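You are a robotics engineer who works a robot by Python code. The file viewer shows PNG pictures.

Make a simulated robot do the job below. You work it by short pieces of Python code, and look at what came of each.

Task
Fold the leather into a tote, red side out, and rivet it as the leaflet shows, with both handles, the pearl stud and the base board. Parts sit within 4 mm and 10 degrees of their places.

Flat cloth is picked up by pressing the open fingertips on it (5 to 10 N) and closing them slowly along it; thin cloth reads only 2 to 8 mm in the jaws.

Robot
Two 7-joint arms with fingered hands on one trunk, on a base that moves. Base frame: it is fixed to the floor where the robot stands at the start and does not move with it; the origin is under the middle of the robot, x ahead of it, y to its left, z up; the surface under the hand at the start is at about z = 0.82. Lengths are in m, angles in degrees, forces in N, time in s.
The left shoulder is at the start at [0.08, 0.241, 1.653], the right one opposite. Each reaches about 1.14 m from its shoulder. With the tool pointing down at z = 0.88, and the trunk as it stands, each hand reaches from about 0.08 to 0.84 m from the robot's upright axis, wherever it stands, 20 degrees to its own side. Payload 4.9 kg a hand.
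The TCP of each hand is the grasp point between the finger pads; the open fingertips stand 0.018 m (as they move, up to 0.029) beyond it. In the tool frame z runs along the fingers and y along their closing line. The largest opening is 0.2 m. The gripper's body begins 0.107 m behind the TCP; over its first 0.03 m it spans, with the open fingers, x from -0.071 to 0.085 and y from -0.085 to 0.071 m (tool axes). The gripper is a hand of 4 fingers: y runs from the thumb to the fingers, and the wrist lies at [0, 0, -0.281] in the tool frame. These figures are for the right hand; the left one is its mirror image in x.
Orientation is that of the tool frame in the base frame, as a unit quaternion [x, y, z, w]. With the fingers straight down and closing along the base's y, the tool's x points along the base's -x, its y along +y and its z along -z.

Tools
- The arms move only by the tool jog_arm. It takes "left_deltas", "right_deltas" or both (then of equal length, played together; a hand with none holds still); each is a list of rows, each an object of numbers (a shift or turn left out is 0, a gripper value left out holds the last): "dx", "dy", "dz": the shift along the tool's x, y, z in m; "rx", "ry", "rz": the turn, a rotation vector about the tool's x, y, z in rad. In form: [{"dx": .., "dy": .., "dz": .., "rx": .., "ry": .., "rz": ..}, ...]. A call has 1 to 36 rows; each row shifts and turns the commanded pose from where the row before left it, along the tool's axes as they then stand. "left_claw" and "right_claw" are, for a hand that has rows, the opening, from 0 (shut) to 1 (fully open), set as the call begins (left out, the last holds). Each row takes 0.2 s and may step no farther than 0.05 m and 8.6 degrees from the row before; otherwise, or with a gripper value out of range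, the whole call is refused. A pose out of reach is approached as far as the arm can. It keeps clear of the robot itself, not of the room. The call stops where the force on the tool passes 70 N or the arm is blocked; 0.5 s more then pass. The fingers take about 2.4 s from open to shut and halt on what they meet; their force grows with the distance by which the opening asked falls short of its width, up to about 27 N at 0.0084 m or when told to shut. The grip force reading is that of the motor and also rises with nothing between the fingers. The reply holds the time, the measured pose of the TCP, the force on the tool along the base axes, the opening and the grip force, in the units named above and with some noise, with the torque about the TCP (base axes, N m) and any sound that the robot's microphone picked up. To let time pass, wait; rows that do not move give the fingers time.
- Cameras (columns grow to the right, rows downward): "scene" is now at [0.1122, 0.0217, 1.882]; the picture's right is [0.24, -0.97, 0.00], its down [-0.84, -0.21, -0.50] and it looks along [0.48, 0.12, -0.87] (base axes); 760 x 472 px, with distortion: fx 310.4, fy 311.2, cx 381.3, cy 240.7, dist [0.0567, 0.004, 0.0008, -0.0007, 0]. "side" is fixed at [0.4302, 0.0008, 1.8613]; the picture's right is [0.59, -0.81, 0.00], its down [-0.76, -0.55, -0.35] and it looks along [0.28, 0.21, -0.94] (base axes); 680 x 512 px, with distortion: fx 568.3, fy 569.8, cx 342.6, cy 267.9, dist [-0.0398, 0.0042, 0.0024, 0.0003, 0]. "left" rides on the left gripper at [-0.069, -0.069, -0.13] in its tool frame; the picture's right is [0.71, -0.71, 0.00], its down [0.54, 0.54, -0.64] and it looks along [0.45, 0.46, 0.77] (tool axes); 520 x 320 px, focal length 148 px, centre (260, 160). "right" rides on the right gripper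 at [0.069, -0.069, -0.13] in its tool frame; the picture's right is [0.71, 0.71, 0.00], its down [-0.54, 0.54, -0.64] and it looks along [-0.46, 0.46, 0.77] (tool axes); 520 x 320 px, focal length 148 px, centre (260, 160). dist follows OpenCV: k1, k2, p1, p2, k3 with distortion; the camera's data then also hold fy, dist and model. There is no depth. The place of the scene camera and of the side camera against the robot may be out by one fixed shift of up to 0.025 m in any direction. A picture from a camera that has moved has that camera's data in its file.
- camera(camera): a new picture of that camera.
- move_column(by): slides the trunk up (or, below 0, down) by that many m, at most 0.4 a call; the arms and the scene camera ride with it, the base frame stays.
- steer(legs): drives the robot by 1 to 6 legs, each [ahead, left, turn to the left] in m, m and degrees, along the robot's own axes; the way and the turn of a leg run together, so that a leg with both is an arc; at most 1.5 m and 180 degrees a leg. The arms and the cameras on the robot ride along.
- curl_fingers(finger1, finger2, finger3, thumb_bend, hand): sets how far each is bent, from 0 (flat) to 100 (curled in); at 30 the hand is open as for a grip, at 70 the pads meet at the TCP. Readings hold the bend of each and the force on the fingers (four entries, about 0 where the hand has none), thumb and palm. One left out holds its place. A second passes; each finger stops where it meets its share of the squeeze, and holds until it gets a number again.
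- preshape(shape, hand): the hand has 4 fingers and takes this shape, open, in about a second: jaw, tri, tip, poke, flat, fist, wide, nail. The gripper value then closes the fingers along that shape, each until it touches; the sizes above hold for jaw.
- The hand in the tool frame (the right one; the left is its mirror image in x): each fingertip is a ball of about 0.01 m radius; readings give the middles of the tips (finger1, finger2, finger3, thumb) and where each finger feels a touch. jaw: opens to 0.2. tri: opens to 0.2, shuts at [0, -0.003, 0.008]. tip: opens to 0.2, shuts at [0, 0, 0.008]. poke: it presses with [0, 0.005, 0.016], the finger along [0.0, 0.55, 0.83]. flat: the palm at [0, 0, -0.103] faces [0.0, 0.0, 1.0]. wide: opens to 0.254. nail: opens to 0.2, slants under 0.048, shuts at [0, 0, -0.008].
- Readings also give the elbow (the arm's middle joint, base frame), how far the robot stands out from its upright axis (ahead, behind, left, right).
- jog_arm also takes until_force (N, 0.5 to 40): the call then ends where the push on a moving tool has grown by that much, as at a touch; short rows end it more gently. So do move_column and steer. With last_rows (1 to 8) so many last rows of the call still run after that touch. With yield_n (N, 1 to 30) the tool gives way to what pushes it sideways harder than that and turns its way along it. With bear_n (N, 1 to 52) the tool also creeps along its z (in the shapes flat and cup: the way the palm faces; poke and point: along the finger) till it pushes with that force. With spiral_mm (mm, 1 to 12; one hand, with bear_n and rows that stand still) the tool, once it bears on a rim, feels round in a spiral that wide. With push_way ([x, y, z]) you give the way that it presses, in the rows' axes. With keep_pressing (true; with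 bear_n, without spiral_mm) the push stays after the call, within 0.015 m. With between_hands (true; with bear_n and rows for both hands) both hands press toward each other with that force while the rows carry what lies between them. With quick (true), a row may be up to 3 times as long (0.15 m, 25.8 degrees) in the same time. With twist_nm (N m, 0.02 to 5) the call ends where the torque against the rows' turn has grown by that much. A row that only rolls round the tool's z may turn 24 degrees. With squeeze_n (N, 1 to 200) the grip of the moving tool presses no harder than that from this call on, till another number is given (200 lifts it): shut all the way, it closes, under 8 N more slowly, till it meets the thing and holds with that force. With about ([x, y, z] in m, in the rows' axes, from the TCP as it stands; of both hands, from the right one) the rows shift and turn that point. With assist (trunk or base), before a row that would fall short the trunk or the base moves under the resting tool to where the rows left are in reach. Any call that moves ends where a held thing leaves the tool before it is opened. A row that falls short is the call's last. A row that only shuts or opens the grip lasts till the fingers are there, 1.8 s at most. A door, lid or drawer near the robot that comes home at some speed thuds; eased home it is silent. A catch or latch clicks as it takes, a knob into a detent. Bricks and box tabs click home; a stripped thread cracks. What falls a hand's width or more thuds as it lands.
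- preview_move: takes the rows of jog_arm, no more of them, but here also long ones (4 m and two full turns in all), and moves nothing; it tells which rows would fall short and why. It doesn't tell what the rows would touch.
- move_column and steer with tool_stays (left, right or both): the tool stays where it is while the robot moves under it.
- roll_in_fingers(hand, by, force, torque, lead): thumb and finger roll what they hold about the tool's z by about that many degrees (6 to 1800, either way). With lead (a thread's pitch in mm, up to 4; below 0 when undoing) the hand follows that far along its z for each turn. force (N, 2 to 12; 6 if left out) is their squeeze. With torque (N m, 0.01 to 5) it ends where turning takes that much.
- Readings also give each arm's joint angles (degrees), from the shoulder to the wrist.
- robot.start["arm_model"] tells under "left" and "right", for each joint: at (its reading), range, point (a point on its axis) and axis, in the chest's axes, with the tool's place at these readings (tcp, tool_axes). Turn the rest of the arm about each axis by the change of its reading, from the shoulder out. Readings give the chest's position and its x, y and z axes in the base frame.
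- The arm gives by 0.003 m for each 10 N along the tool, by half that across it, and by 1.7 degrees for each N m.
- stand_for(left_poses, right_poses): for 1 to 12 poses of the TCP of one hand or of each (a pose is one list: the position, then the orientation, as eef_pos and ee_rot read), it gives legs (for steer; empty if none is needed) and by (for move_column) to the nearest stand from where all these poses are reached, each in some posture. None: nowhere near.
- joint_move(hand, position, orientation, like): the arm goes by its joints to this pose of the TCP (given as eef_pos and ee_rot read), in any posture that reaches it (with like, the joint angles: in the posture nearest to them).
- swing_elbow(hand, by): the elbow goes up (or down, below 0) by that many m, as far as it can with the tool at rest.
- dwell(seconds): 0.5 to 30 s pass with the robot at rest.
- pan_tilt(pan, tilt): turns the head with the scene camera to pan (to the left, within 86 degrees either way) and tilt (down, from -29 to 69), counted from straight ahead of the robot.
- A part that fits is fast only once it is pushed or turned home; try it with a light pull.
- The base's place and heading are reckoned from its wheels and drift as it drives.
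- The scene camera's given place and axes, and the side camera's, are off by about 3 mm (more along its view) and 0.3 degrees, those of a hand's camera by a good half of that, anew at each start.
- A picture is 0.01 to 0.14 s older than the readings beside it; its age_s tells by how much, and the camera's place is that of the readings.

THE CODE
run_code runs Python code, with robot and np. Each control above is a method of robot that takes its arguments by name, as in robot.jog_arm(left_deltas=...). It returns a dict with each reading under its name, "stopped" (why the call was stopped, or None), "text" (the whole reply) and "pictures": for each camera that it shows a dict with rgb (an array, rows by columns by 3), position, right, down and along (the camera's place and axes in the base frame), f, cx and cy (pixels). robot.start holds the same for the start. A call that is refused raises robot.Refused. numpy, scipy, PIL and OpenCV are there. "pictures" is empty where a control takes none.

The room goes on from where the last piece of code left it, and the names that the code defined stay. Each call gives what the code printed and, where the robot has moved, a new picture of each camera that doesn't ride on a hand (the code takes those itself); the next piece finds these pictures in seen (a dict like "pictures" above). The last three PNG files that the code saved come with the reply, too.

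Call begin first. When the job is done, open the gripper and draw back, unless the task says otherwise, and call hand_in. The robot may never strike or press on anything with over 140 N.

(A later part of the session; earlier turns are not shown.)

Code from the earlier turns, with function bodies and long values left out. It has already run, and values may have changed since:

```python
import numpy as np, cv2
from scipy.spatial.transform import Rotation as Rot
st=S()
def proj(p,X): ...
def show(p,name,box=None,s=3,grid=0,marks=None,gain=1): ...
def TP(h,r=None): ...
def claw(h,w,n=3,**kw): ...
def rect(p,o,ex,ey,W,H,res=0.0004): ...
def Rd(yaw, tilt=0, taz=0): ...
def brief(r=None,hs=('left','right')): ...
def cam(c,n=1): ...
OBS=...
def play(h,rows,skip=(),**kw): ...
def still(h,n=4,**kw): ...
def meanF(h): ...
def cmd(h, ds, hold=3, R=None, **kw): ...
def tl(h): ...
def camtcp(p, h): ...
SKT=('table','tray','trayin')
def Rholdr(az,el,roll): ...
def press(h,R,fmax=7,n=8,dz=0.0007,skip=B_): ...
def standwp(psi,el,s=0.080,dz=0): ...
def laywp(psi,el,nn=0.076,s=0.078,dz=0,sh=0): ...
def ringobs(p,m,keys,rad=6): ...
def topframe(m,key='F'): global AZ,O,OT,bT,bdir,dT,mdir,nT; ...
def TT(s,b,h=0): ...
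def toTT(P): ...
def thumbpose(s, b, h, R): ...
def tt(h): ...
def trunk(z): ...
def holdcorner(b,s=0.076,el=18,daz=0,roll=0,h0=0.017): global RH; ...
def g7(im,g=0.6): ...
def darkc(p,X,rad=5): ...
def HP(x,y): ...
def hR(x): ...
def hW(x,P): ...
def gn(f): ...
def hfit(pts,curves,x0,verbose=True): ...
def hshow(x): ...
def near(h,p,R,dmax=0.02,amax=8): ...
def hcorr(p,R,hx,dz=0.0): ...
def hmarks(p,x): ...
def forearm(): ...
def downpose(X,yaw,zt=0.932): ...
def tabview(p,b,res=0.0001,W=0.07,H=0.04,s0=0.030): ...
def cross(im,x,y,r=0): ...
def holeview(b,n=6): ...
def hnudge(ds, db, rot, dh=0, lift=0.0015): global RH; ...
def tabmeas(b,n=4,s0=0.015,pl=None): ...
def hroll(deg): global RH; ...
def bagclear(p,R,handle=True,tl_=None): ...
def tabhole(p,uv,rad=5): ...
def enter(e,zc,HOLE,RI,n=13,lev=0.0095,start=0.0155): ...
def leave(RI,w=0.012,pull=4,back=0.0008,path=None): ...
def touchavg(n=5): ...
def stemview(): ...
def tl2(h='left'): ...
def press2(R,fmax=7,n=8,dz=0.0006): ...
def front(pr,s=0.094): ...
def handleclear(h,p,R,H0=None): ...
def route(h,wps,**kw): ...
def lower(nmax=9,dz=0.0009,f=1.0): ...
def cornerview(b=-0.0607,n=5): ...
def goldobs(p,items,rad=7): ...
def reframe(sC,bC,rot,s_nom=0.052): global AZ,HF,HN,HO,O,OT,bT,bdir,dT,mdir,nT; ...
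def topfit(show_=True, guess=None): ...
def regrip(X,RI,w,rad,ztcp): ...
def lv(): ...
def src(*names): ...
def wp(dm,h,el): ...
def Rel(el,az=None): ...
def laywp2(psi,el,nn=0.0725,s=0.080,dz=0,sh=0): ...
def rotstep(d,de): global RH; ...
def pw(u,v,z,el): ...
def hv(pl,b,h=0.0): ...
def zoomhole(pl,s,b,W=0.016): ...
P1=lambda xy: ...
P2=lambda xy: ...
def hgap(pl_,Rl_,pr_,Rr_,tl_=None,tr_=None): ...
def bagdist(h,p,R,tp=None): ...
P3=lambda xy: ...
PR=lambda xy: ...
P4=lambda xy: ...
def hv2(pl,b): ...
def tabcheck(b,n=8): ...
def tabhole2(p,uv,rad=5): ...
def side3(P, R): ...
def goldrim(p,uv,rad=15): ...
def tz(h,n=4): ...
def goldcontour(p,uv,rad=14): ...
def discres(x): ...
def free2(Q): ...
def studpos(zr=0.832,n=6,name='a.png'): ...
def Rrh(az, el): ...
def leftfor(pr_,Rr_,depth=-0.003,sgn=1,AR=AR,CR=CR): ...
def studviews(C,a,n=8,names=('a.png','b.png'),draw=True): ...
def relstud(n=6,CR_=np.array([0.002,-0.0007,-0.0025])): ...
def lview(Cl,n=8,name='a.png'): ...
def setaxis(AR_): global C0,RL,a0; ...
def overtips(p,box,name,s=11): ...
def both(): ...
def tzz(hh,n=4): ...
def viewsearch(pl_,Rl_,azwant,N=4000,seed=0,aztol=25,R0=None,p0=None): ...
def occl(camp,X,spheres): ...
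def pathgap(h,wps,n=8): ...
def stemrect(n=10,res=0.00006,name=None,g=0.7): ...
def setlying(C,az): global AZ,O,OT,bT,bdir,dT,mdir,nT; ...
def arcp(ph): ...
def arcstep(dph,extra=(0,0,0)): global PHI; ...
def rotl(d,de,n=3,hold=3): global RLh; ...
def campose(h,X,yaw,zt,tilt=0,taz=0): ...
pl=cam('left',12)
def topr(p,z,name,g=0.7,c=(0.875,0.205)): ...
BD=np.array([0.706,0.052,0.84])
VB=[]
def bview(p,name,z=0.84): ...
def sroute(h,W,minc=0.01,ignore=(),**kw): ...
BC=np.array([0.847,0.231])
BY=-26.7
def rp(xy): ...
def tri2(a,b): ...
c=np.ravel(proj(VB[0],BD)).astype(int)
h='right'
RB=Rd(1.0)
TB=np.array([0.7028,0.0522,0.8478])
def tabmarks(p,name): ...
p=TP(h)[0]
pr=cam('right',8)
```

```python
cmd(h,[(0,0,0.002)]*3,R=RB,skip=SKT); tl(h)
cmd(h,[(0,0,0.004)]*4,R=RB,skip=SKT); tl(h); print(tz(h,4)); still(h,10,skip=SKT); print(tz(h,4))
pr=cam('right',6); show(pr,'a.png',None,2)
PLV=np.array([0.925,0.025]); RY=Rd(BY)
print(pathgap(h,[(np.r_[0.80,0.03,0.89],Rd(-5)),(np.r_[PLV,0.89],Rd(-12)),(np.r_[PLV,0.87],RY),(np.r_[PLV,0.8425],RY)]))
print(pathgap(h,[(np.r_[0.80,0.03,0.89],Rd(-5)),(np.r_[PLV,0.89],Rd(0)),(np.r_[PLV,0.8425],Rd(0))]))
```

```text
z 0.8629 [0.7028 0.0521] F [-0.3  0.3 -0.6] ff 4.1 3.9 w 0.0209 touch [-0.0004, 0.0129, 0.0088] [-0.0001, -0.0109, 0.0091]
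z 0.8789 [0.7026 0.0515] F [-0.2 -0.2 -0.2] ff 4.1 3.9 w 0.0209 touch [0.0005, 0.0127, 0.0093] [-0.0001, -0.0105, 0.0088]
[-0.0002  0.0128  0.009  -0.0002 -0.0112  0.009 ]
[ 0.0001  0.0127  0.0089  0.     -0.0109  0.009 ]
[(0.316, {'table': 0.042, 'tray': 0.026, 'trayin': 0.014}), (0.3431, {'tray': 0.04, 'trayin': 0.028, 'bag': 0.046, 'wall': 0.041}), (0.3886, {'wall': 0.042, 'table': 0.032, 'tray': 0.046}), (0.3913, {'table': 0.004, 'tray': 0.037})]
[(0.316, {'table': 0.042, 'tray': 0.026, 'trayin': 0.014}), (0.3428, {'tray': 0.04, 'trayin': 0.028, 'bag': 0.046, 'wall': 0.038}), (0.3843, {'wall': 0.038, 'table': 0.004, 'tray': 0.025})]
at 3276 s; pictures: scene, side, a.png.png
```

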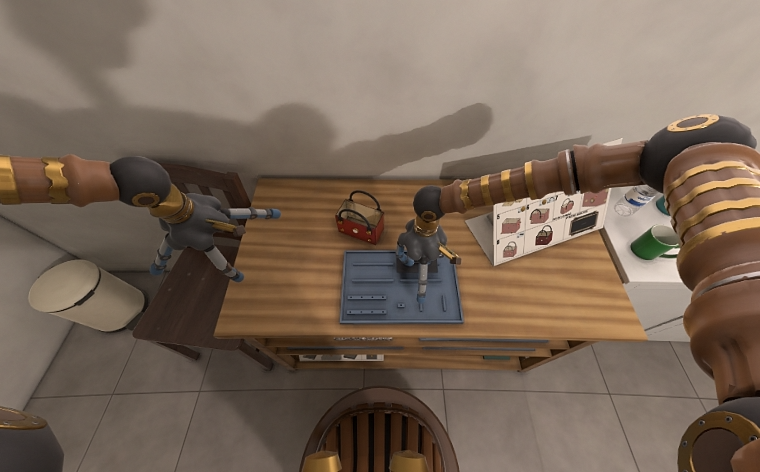

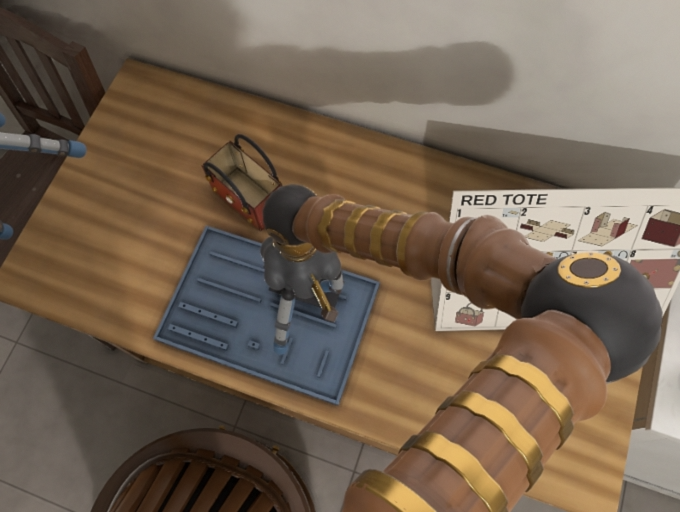

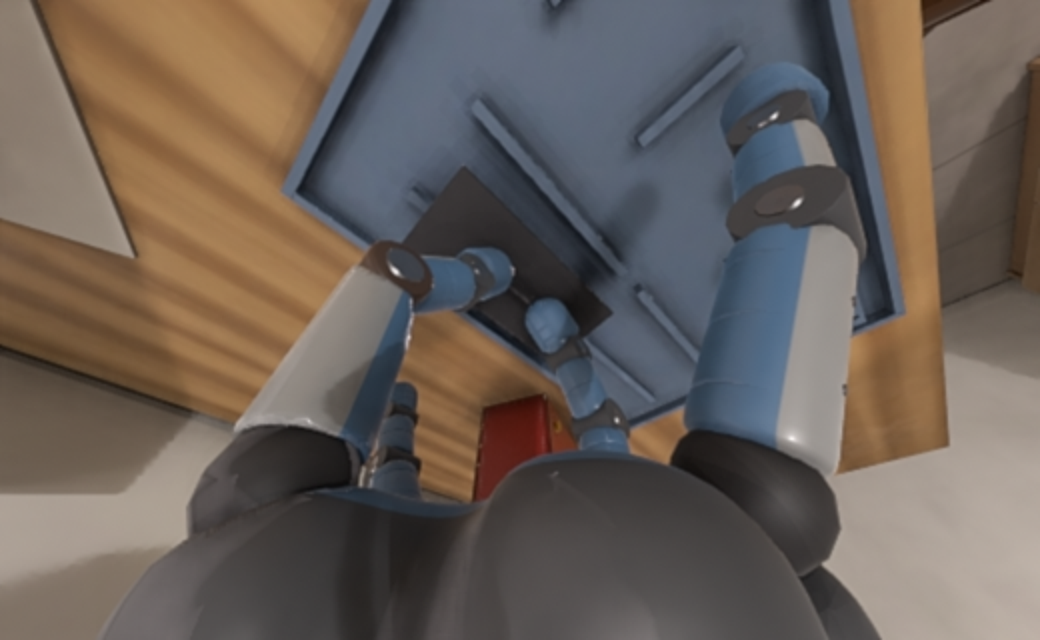

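```python
PLV=np.array([0.92,0.02])
sroute(h,[(np.r_[0.72,0.045,0.90],RB),(np.r_[0.80,0.02,0.90],RB),(np.r_[PLV,0.90],RB)],minc=0.012,step=0.015); print(forearm()); brief(hs=h)
sroute(h,[(np.r_[PLV,0.856],RB)],minc=0.01,step=0.01); print(forearm()); assert forearm()[2]>0.07
for i in range(16):
    cmd(h,[(0,0,-0.001)],R=RB,hold=4,skip=SKT); tl(h)
    if meanF(h)[2]>3.0: break
pr=cam('right',6); show(pr,'a.png',None,2)
```

```text
[(0.3145, {'table': 0.042, 'tray': 0.026, 'trayin': 0.014}), (0.3179, {'tray': 0.046, 'trayin': 0.034}), (0.3485, {'tray': 0.05, 'trayin': 0.038, 'wall': 0.043})]
route gap 0.315
(array([ 0.623, -0.202,  1.388]), array([0.919, 0.02 , 1.182]), 0.189)
t=3279.5 stopped=None
 right p=[0.9198 0.0206 0.9013] z=[ 0.004  0.001 -1.   ] y=[-0.016  1.     0.001] F=[-0.2 -0.9 -0.5] w=0.0209 gf=5.0 ff=[0.1, 4.0, 0.1, 0.0, 4.0, 0.0] J=[  22   76 -116   62   89  -60  -47]
[(0.3836, {'wall': 0.043, 'tray': 0.024, 'table': 0.018, 'trayin': 0.047})]
route gap 0.384
(array([ 0.618, -0.176,  1.351]), array([0.922, 0.023, 1.136]), 0.164)
z 0.8535 [0.9211 0.019 ] F [ 0.2  0.1 -0. ] ff 4.1 4.0 w 0.0209 touch [-0.0001, 0.0131, 0.0097] [-0.0003, -0.0109, 0.0095]
z 0.8541 [0.9209 0.0213] F [ 0.3 -0.2 -0.1] ff 4.0 4.1 w 0.0209 touch [0.0004, 0.0131, 0.0094] [0.0, -0.011, 0.0089]
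z 0.8525 [0.9214 0.0211] F [-0.2 -0.3 -0.2] ff 4.1 3.9 w 0.0209 touch [0.0001, 0.0129, 0.0092] [-0.0003, -0.0113, 0.0101]
z 0.8513 [0.9209 0.0188] F [ 0.4  0.1 -0.3] ff 4.0 4.0 w 0.0209 touch [0.0, 0.0135, 0.0083] [-0.0002, -0.0104, 0.0091]
z 0.8512 [0.9209 0.0188] F [-0.2  0.2 -0.1] ff 4.0 4.0 w 0.0209 touch [-0.0006, 0.0132, 0.0082] [-0.0004, -0.0109, 0.0087]
z 0.8505 [0.9217 0.0188] F [-0.1  0.1 -0.3] ff 4.0 4.0 w 0.0209 touch [-0.0002, 0.0128, 0.0083] [0.0002, -0.0116, 0.0093]
z 0.8497 [0.9207 0.0191] F [ 0.1 -0.2 -0.6] ff 4.1 3.9 w 0.0209 touch [-0.0002, 0.0126, 0.0086] [-0.0002, -0.0108, 0.0092]
z 0.8477 [0.9215 0.0195] F [-0.1 -0.4  0. ] ff 4.0 4.0 w 0.0209 touch [0.0007, 0.0138, 0.0084] [-0.0001, -0.0115, 0.0094]
z 0.8464 [0.9218 0.0196] F [-0.3 -0.1 -0.3] ff 4.0 4.0 w 0.0209 touch [0.0001, 0.013, 0.0089] [-0.0006, -0.0111, 0.0087]
z 0.8447 [0.9214 0.0186] F [ 0.1  0.1 -0.3] ff 4.1 4.0 w 0.0209 touch [-0.0002, 0.0122, 0.0085] [-0.0008, -0.0112, 0.0089]
z 0.8447 [0.9214 0.0186] F [ 0.2 -0.2 -0. ] ff 4.0 4.0 w 0.0209 touch [-0.0002, 0.0132, 0.009] [0.0001, -0.0116, 0.0087]
z 0.8450 [0.9218 0.0196] F [0.5 0.1 0.4] ff 4.3 4.3 w 0.0209 touch [0.0001, 0.0139, 0.0078] [-0.0003, -0.0111, 0.0077]
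z 0.8445 [0.922  0.0195] F [-0.4 -0.1  1.9] ff 4.5 4.4 w 0.0209 touch [-0.0001, 0.0131, 0.008] [0.0003, -0.012, 0.008]
z 0.8433 [0.921  0.0184] F [-0.1  0.4  2.7] ff 5.2 4.6 w 0.0212 touch [-0.0005, 0.0125, 0.0089] [0.0003, -0.0107, 0.0079]
z 0.8430 [0.9211 0.0185] F [-0.6  0.3  4.8] ff 7.4 5.3 w 0.0209 touch [-0.0003, 0.014, 0.0112] [0.0002, -0.0111, 0.0073]
at 3298 s; pictures: scene, side, a.png.png
```

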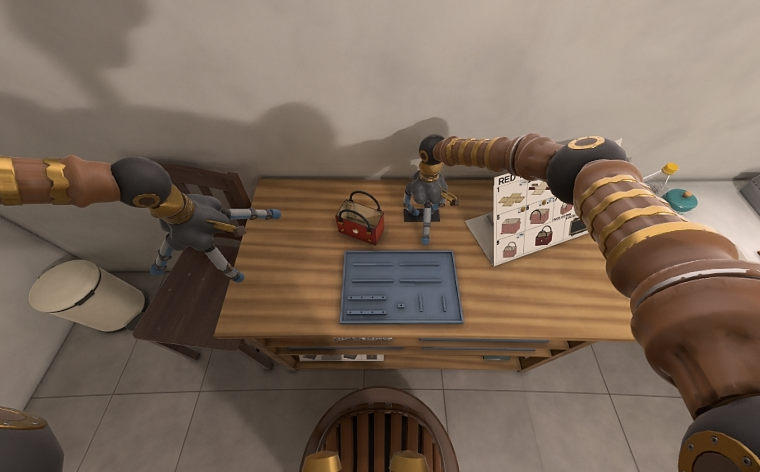

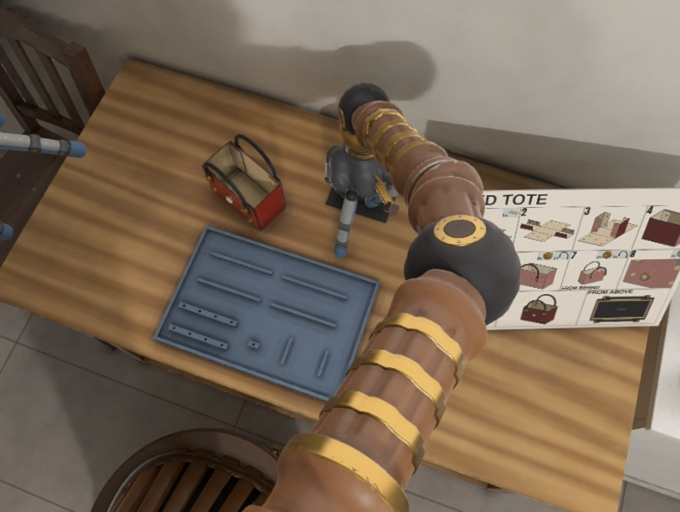

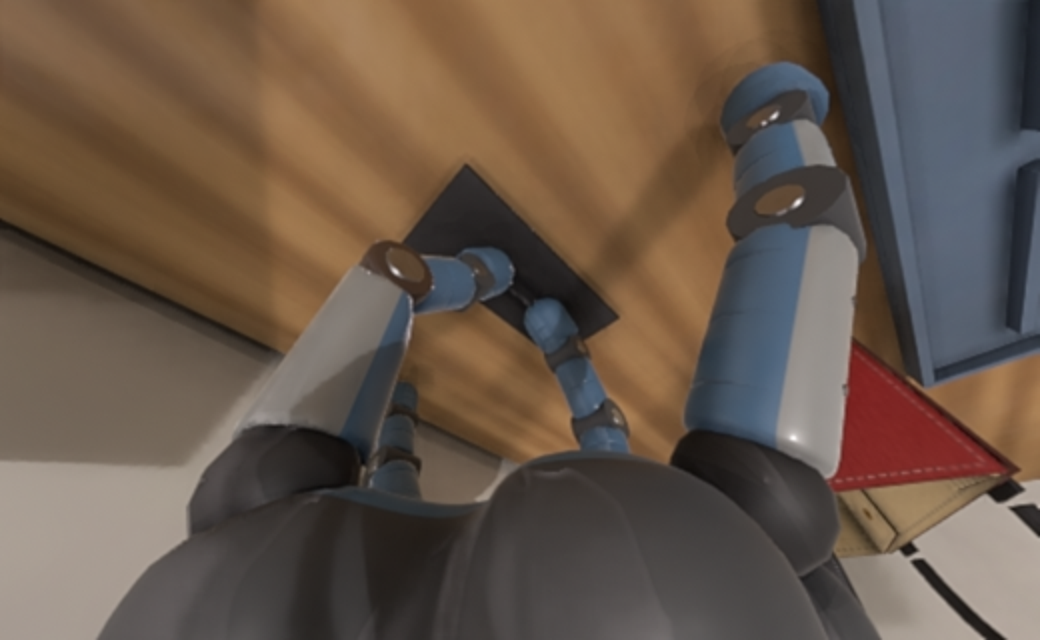

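```python
cmd(h,[(0,0,0.0008),(0,0,0.0008)],R=RB,hold=4,skip=SKT); tl(h)
def toolrect(p,zt,name,g=0.55,box=True,cen=(0,0),yaw=0):
    o,R=camtcp(p,'right')
    ex=R.apply([0,-1,0]); ey=R.apply([1,0,0]); c=o+R.apply([0,0,zt])
    im=g7(rect(p,c-ex*0.085-ey*0.05,ex,ey,0.17,0.10,0.000125),g).copy()
    if box:
        a=np.radians(yaw); P=np.array([[1,1],[1,-1],[-1,-1],[-1,1]])*[0.0272,0.0628]; P=P@np.array([[np.cos(a),np.sin(a)],[-np.sin(a),np.cos(a)]])+cen
        for x,y in P: cv2.drawMarker(im,(int(680-y/0.000125),int(400+x/0.000125)),(0,255,0),cv2.MARKER_CROSS,24,1)
    show(im,name,s=1)
pr=cam('right',12); PF=pr; zb=TP(h)[0][2]-0.8228; print(zb); toolrect(pr,zb,'a.png')
cmd(h,[(0,0,0.002)]*2+[(0,0,0.005)]*4,R=RB,hold=6,skip=SKT); tl(h); print(tz(h,4))
pr=cam('right',12); toolrect(pr,zb,'b.png')
```

```text
z 0.8430 [0.9216 0.0184] F [-0.2  0.5  2.6] ff 5.5 4.7 w 0.0211 touch [0.0004, 0.0137, 0.0088] [-0.0002, -0.0116, 0.0079]
0.020199999999999996
z 0.8665 [0.9202 0.019 ] F [-0.3  0.2 -0.5] ff 3.6 3.6 w 0.021 touch [0.0004, 0.0132, 0.0084] [0.0001, -0.0109, 0.0092]
[-0.0004  0.0128  0.0087  0.0001 -0.0109  0.009 ]
at 3303 s; pictures: scene, side, a.png.png, b.png.png
```

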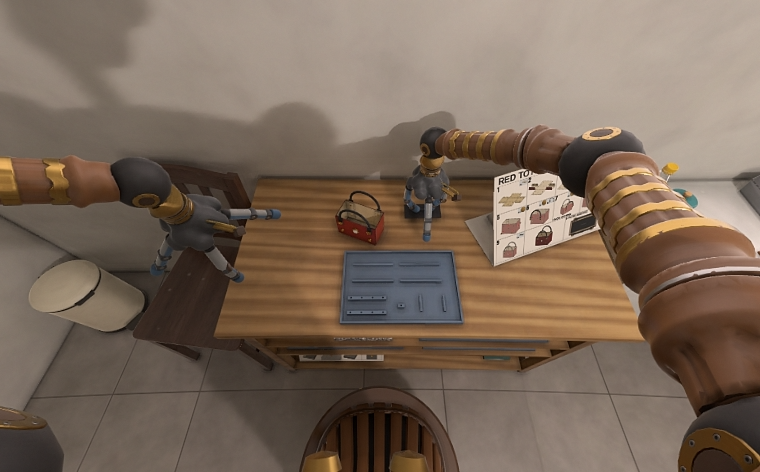

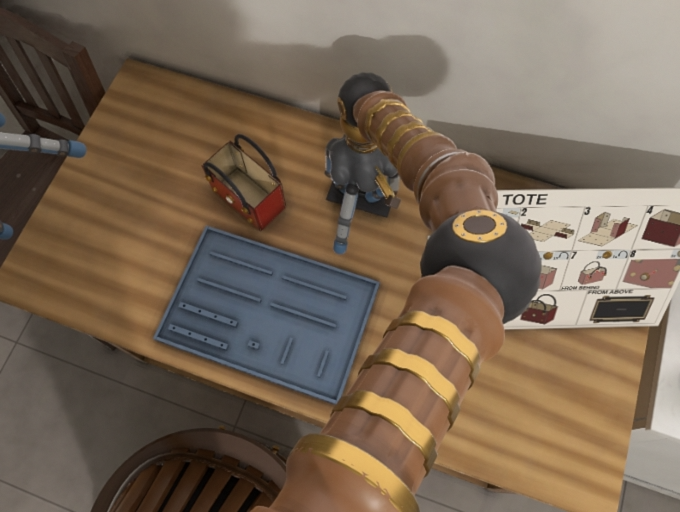

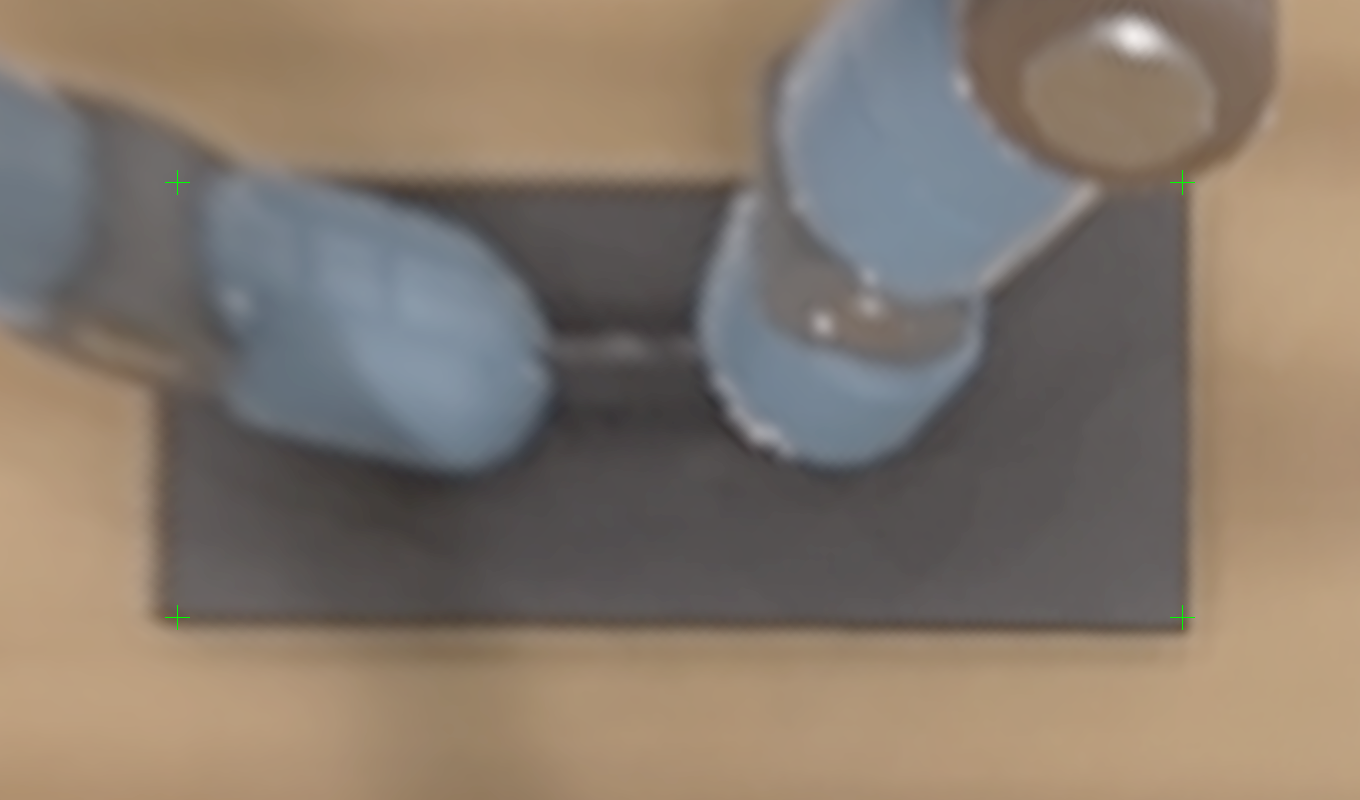

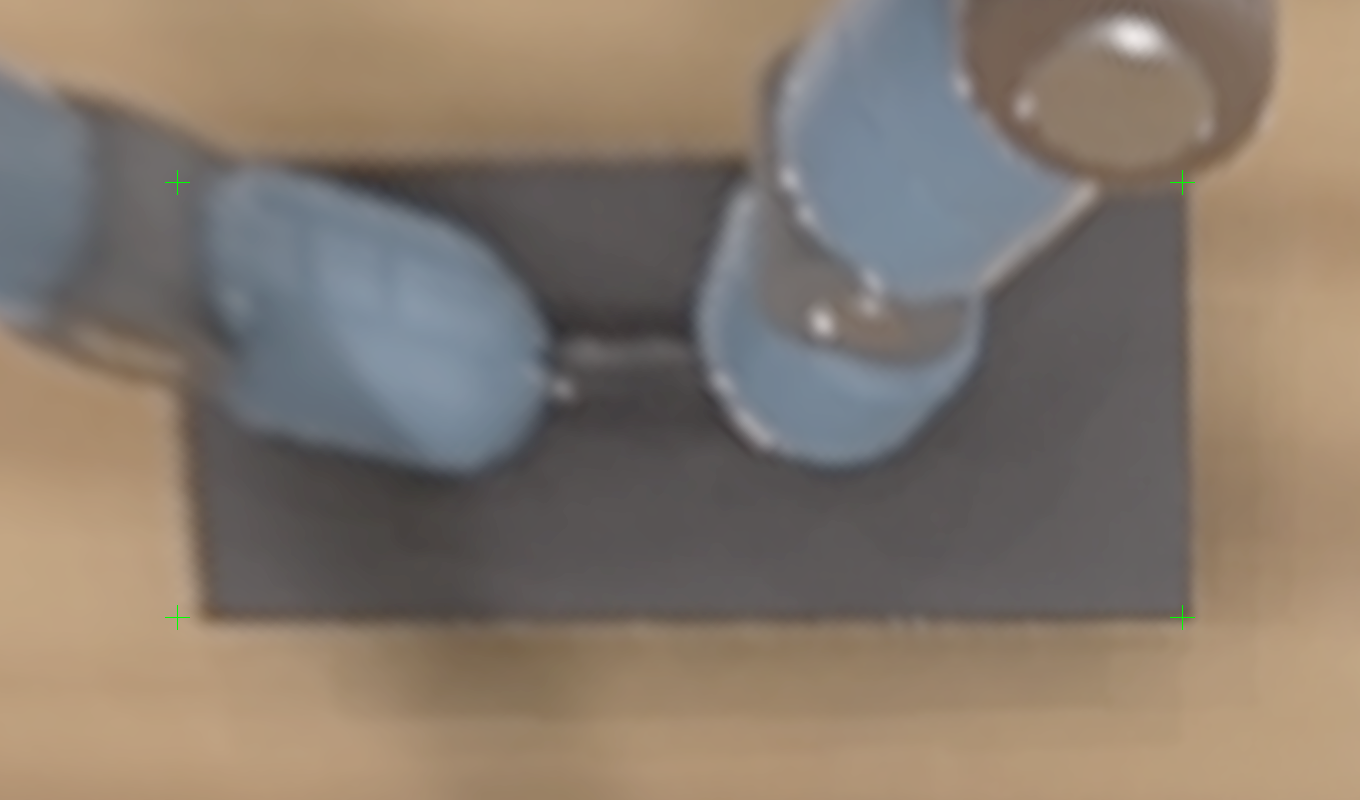

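```python
cmd(h,[(0,0,-0.005)]*3+[(0,0,-0.002)]*2,R=RB,hold=3,skip=SKT); tl(h)
for i in range(8):
    if meanF(h)[2]>1.0: break
    cmd(h,[(0,0,-0.0008)],R=RB,hold=4,skip=SKT); tl(h)
claw(h,0.036,n=5,squeeze_n=200,skip=SKT); tl2(h)
cmd(h,[(0,0,0.002)],R=RB,hold=3,skip=SKT); tl2(h)
pr=cam('right',10); zb=TP(h)[0][2]-0.8228; print(zb); toolrect(pr,zb,'a.png')
```

```text
z 0.8479 [0.9202 0.0194] F [ 0.2 -0.1 -0.3] ff 3.7 3.6 w 0.021 touch [0.0004, 0.0126, 0.0093] [-0.0001, -0.0113, 0.0092]
z 0.8478 [0.9205 0.0193] F [0.1 0.1 0.2] ff 3.6 3.6 w 0.021 touch [0.0001, 0.0127, 0.0093] [0.0, -0.0107, 0.0088]
z 0.8455 [0.9217 0.0191] F [0.3 0.  0. ] ff 3.7 3.6 w 0.021 touch [0.0003, 0.0131, 0.0086] [0.0008, -0.0114, 0.0091]
z 0.8455 [0.9218 0.0191] F [-0.   0.2  0.2] ff 3.8 3.6 w 0.021 touch [0.0001, 0.0131, 0.0092] [0.0002, -0.0105, 0.0085]
z 0.8449 [0.9207 0.0188] F [ 0.1 -0.1  0.3] ff 3.8 3.8 w 0.0213 touch [-0.0003, 0.0122, 0.0089] [0.0004, -0.0108, 0.0094]
z 0.8439 [0.9196 0.019 ] F [ 0.3 -0.2  1.1] ff 4.3 4.1 w 0.0214 touch [-0.0008, 0.0131, 0.0081] [-0.0001, -0.0109, 0.0088]
z 0.8436 [0.9195 0.019 ] F [-0.  -0.2  0.4] [0.0, 0.0, 0.0, 0.0, 0.1, 0.0] w 0.0365
z 0.8449 [0.9211 0.0176] F [ 0.1 -0.1 -0. ] [0.1, 0.0, 0.1, 0.1, 0.0, 0.0] w 0.0365
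0.02210000000000001
at 3314 s; pictures: scene, side, a.png.png
```

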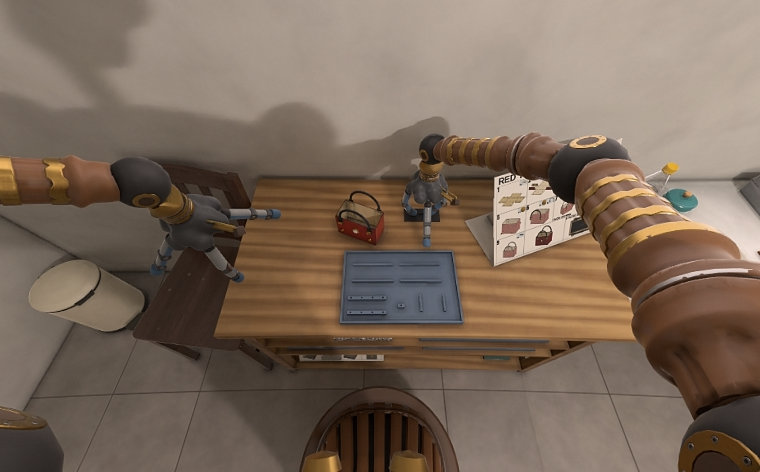

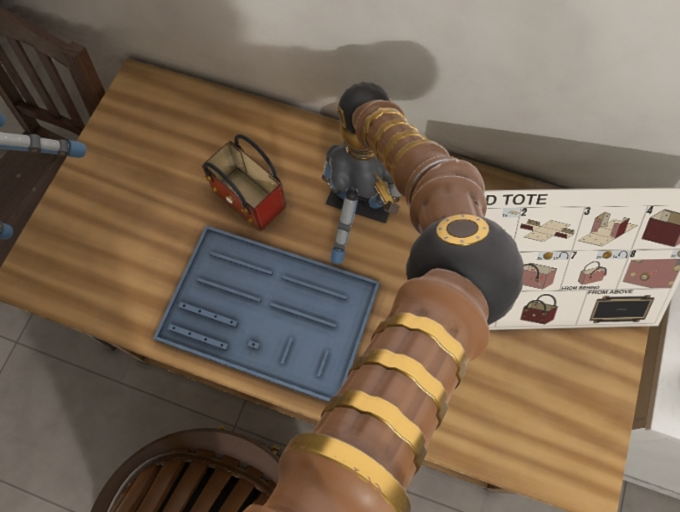

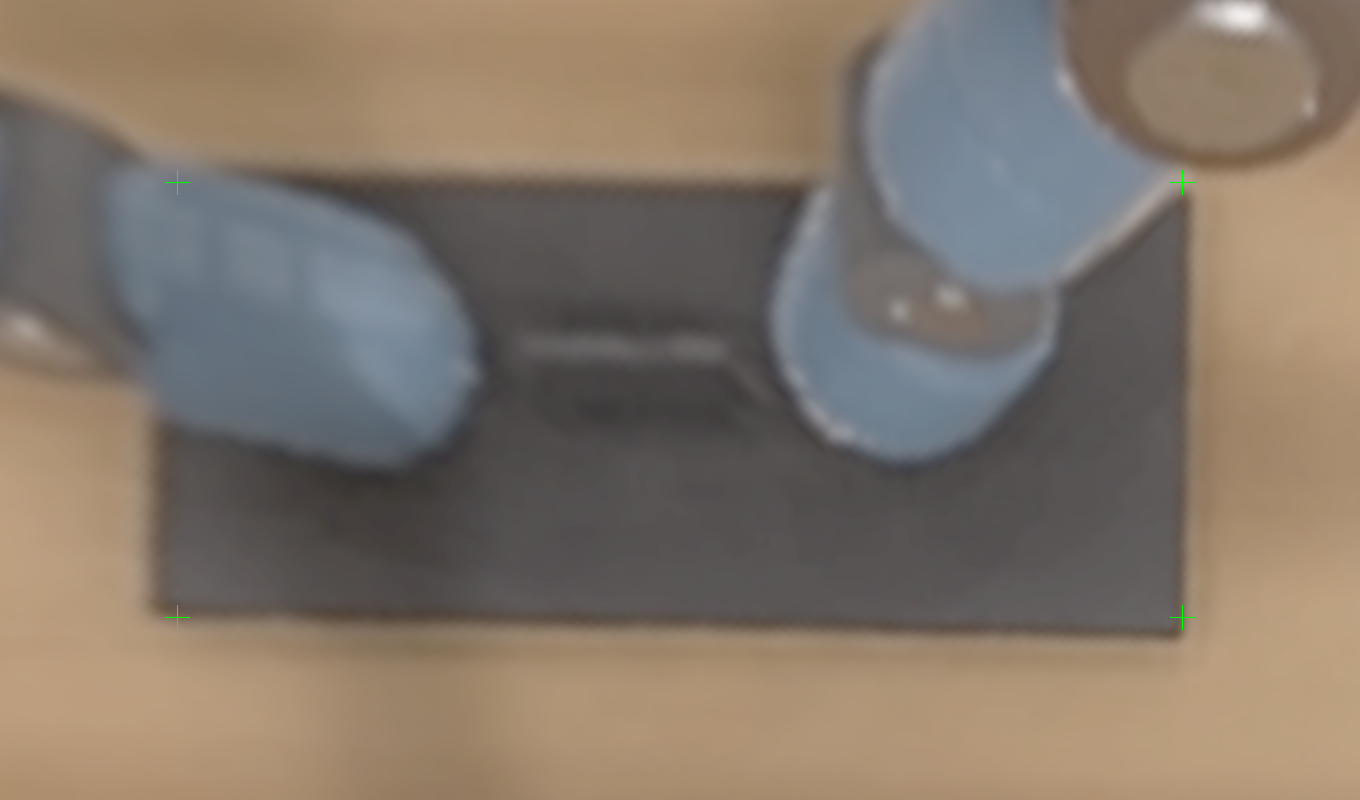

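```python
play(h,[dict(rz=float(np.radians(1.2))),dict(dx=0)],skip=SKT); RB=RB*Rot.from_euler('z',1.2,degrees=True)
cmd(h,[(0,0.0008,-0.0014)],R=RB,hold=4,skip=SKT); tl2(h)
claw(h,0.008,n=8,squeeze_n=5,skip=SKT); tl(h)
pr=cam('right',10); zb=TP(h)[0][2]-0.8228; print(zb); toolrect(pr,zb,'a.png')
cmd(h,[(0,0,0.002)]*2+[(0,0,0.005)]*4,R=RB,hold=10,skip=SKT); tl(h); print(tz(h,4))
pr=cam('right',10); toolrect(pr,zb,'b.png')
```

```text
z 0.8449 [0.9212 0.0208] F [-0.2 -0.   0. ] [0.0, 0.0, 0.0, 0.1, 0.0, 0.0] w 0.0365
z 0.8451 [0.9212 0.0208] F [ 0.  -0.   0.8] ff 4.0 4.7 w 0.0173 touch [0.0013, 0.0129, 0.0082] [0.0011, -0.0128, 0.0104]
0.022299999999999986
z 0.8688 [0.9212 0.0196] F [ 0.1  0.  -0.2] ff 3.8 4.0 w 0.0173 touch [0.0014, 0.0142, 0.0088] [0.0011, -0.0103, 0.0095]
[ 0.0012  0.013   0.009   0.001  -0.0111  0.0092]
at 3322 s; pictures: scene, side, a.png.png, b.png.png
```

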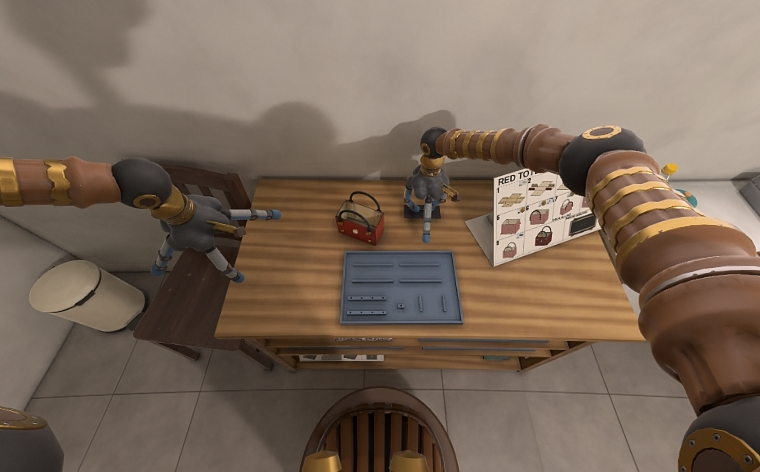

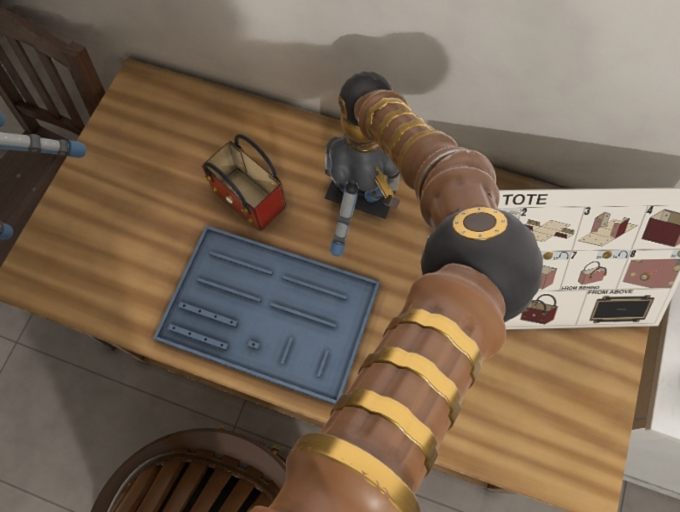

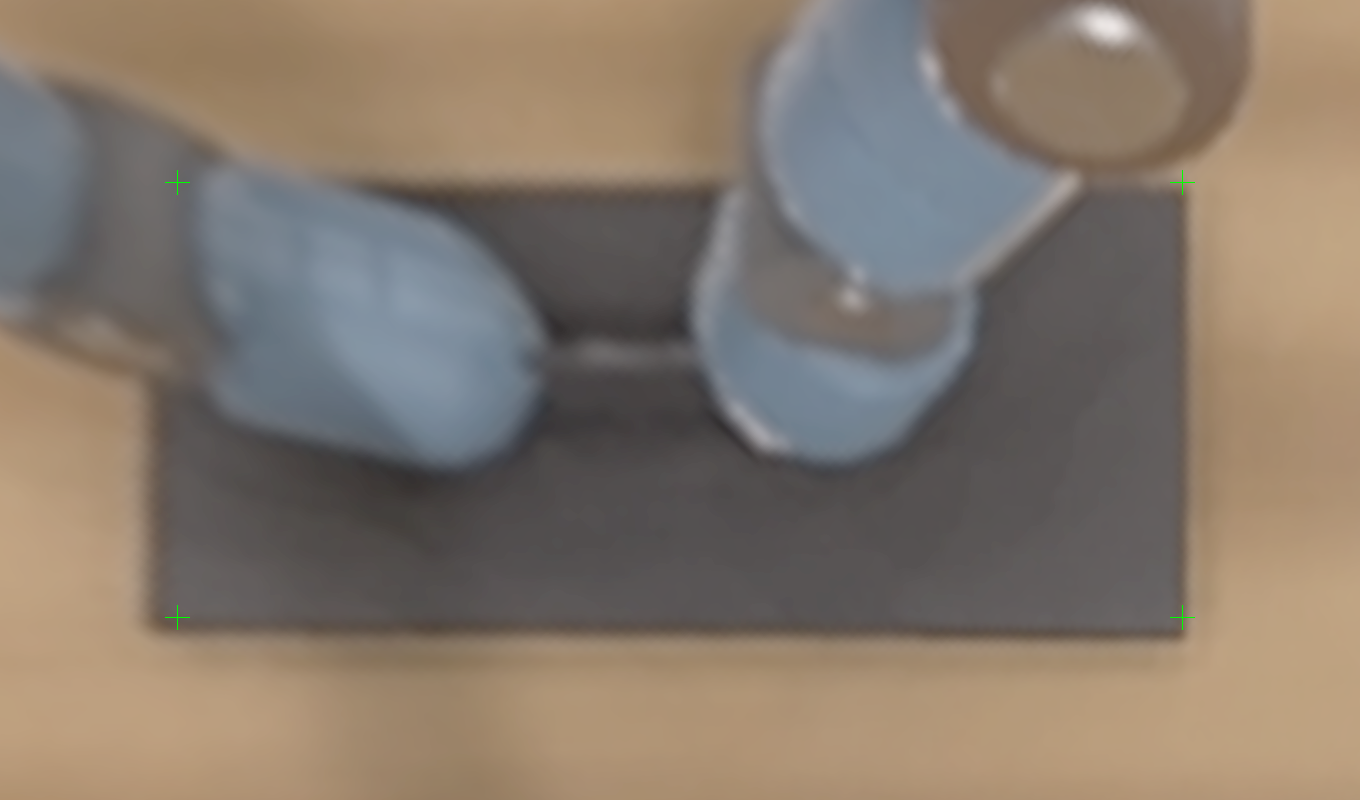

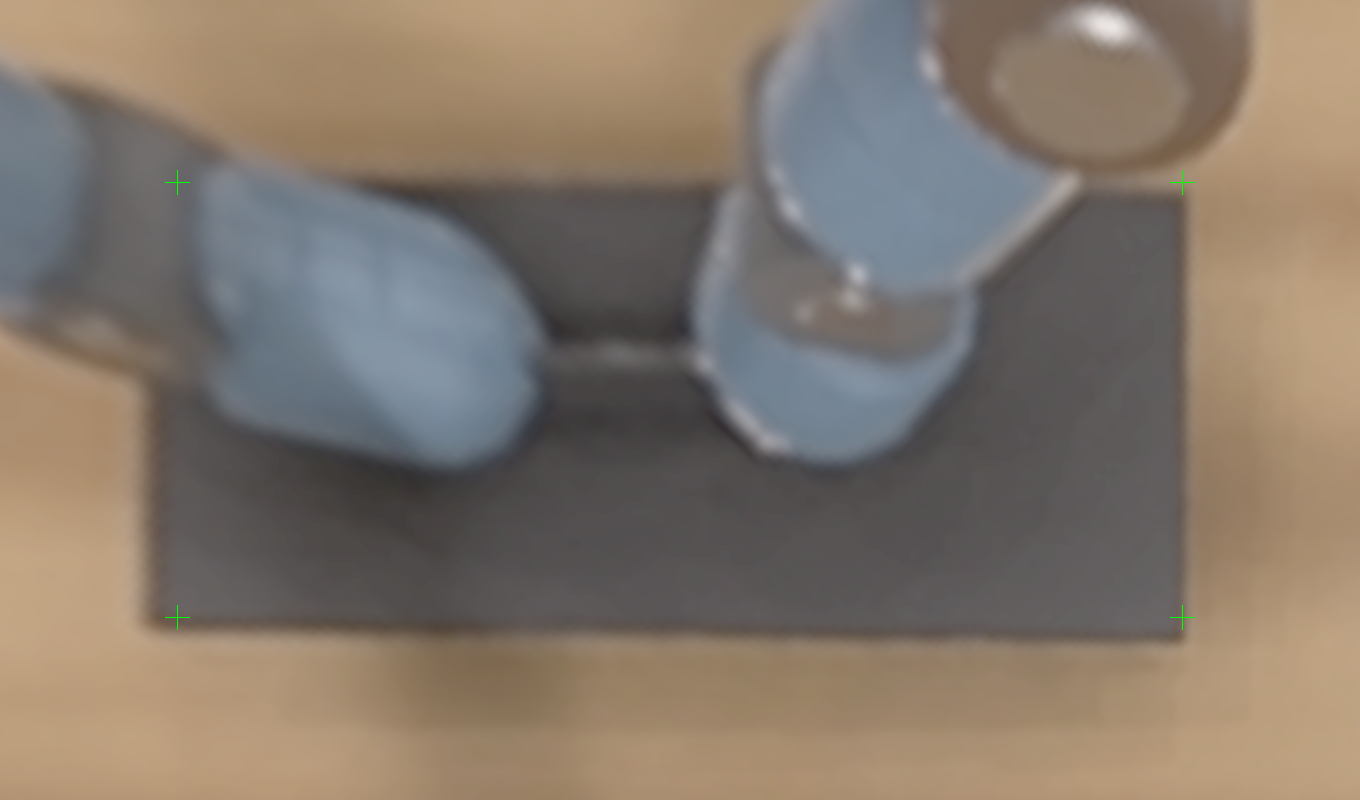

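```python
p,R=campose('left',BC,-45+BY,1.06,14,-90+BY); print(p)
sroute('left',[(np.array([0.80,0.44,1.09]),Rd(-65,8,-110)),(p,R)],minc=0.02,step=0.03)
pl=cam('left',12)
def topr2(p,z,name,c,yaw,g=0.7,marks=None):
    R=Rd(yaw); ex=-R.apply([0,1,0]); ey=R.apply([1,0,0])
    im=g7(rect(p,np.r_[c[:2],z]-ex*0.085-ey*0.05,ex,ey,0.17,0.10,0.000125),g).copy()
    cv2.line(im,(680,0),(680,30),(0,255,0),1); cv2.line(im,(680,770),(680,800),(0,255,0),1); cv2.line(im,(0,400),(30,400),(0,255,0),1); cv2.line(im,(1330,400),(1360,400),(0,255,0),1)
    if marks is not None:
        for sx in (-1,1):
            for sy in (-1,1): cv2.drawMarker(im,(int(680+sy*marks[1]/0.000125),int(400+sx*marks[0]/0.000125)),(0,255,0),cv2.MARKER_CROSS,24,1)
    show(im,name,s=1)
topr2(pl,0.916,'a.png',BC,BY,marks=(0.0337,0.0697)); topr2(pl,0.8235,'b.png',BC,BY,marks=(0.032,0.068))
```

```text
[0.8754 0.2875 1.0403]
[(0.2406, {}), (0.0815, {})]
route gap 0.081
Traceback (most recent call last):
  File "code448", line 2, in <module>
    sroute('left',[(np.array([0.80,0.44,1.09]),Rd(-65,8,-110)),(p,R)],minc=0.02,step=0.03)
    ~~~~~~^^^^^^^^^^^^^^^^^^^^^^^^^^^^^^^^^^^^^^^^^^^^^^^^^^^^^^^^^^^^^^^^^^^^^^^^^^^^^^^^
  File "code439", line 7, in sroute
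    return route(h,W,mingap=-1,**kw)
  File "code263", line 6, in route
    if d>0.005 or r.get('stopped'): raise Exception('route ended %.4f short; %s'%(d,r.get('stopped')))
                                    ^^^^^^^^^^^^^^^^^^^^^^^^^^^^^^^^^^^^^^^^^^^^^^^^^^^^^^^^^^^^^^^^^^
Exception: route ended 0.0051 short; None
at 3326 s; pictures: scene, side
```

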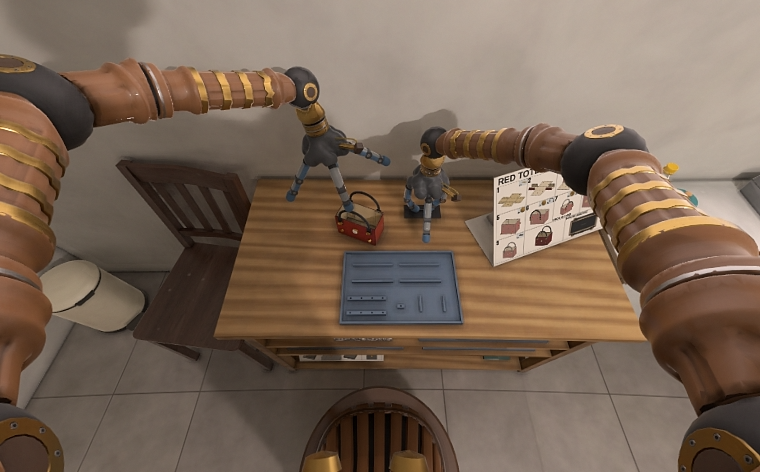

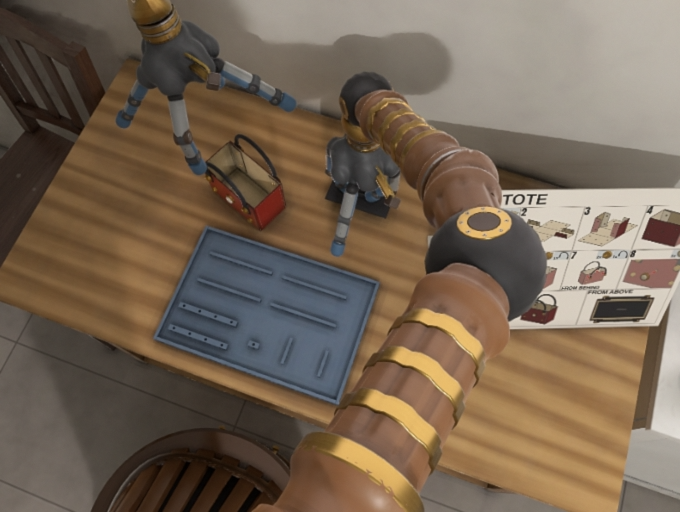

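```python
still('left',3); brief()
pl=cam('left',12)
def topr2(p,z,name,c,yaw,g=0.7,marks=None):
    R=Rd(yaw); ex=-R.apply([0,1,0]); ey=R.apply([1,0,0])
    im=g7(rect(p,np.r_[c[:2],z]-ex*0.085-ey*0.05,ex,ey,0.17,0.10,0.000125),g).copy()
    cv2.line(im,(680,0),(680,30),(0,255,0),1); cv2.line(im,(680,770),(680,800),(0,255,0),1); cv2.line(im,(0,400),(30,400),(0,255,0),1); cv2.line(im,(1330,400),(1360,400),(0,255,0),1)
    if marks is not None:
        for sx in (-1,1):
            for sy in (-1,1): cv2.drawMarker(im,(int(680+sy*marks[1]/0.000125),int(400+sx*marks[0]/0.000125)),(0,255,0),cv2.MARKER_CROSS,24,1)
    show(im,name,s=1)
topr2(pl,0.916,'a.png',BC,BY,marks=(0.0337,0.0697)); topr2(pl,0.8235,'b.png',BC,BY,marks=(0.032,0.068))
```

```text
t=3327.0 stopped=None
 left p=[0.873  0.2832 1.0393] z=[-0.108 -0.21  -0.972] y=[ 0.941  0.294 -0.169] F=[-0.2 -0.1  0.3] w=0.1718 gf=0.1 ff=[0.1, 0.0, 0.0, 0.1, 0.0, 0.0] J=[  31   85 -110   79  103  -65   62]
 right p=[0.921  0.0182 0.8677] z=[-0.002  0.002 -1.   ] y=[0.002 1.    0.002] F=[-0.6  0.2 -0.3] w=0.0175 gf=3.1 ff=[0.0, 3.5, 0.0, 0.1, 3.5, 0.1] J=[  21   73 -116   58   89  -59  -48]
at 3327 s; pictures: scene, side, a.png.png, b.png.png
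```

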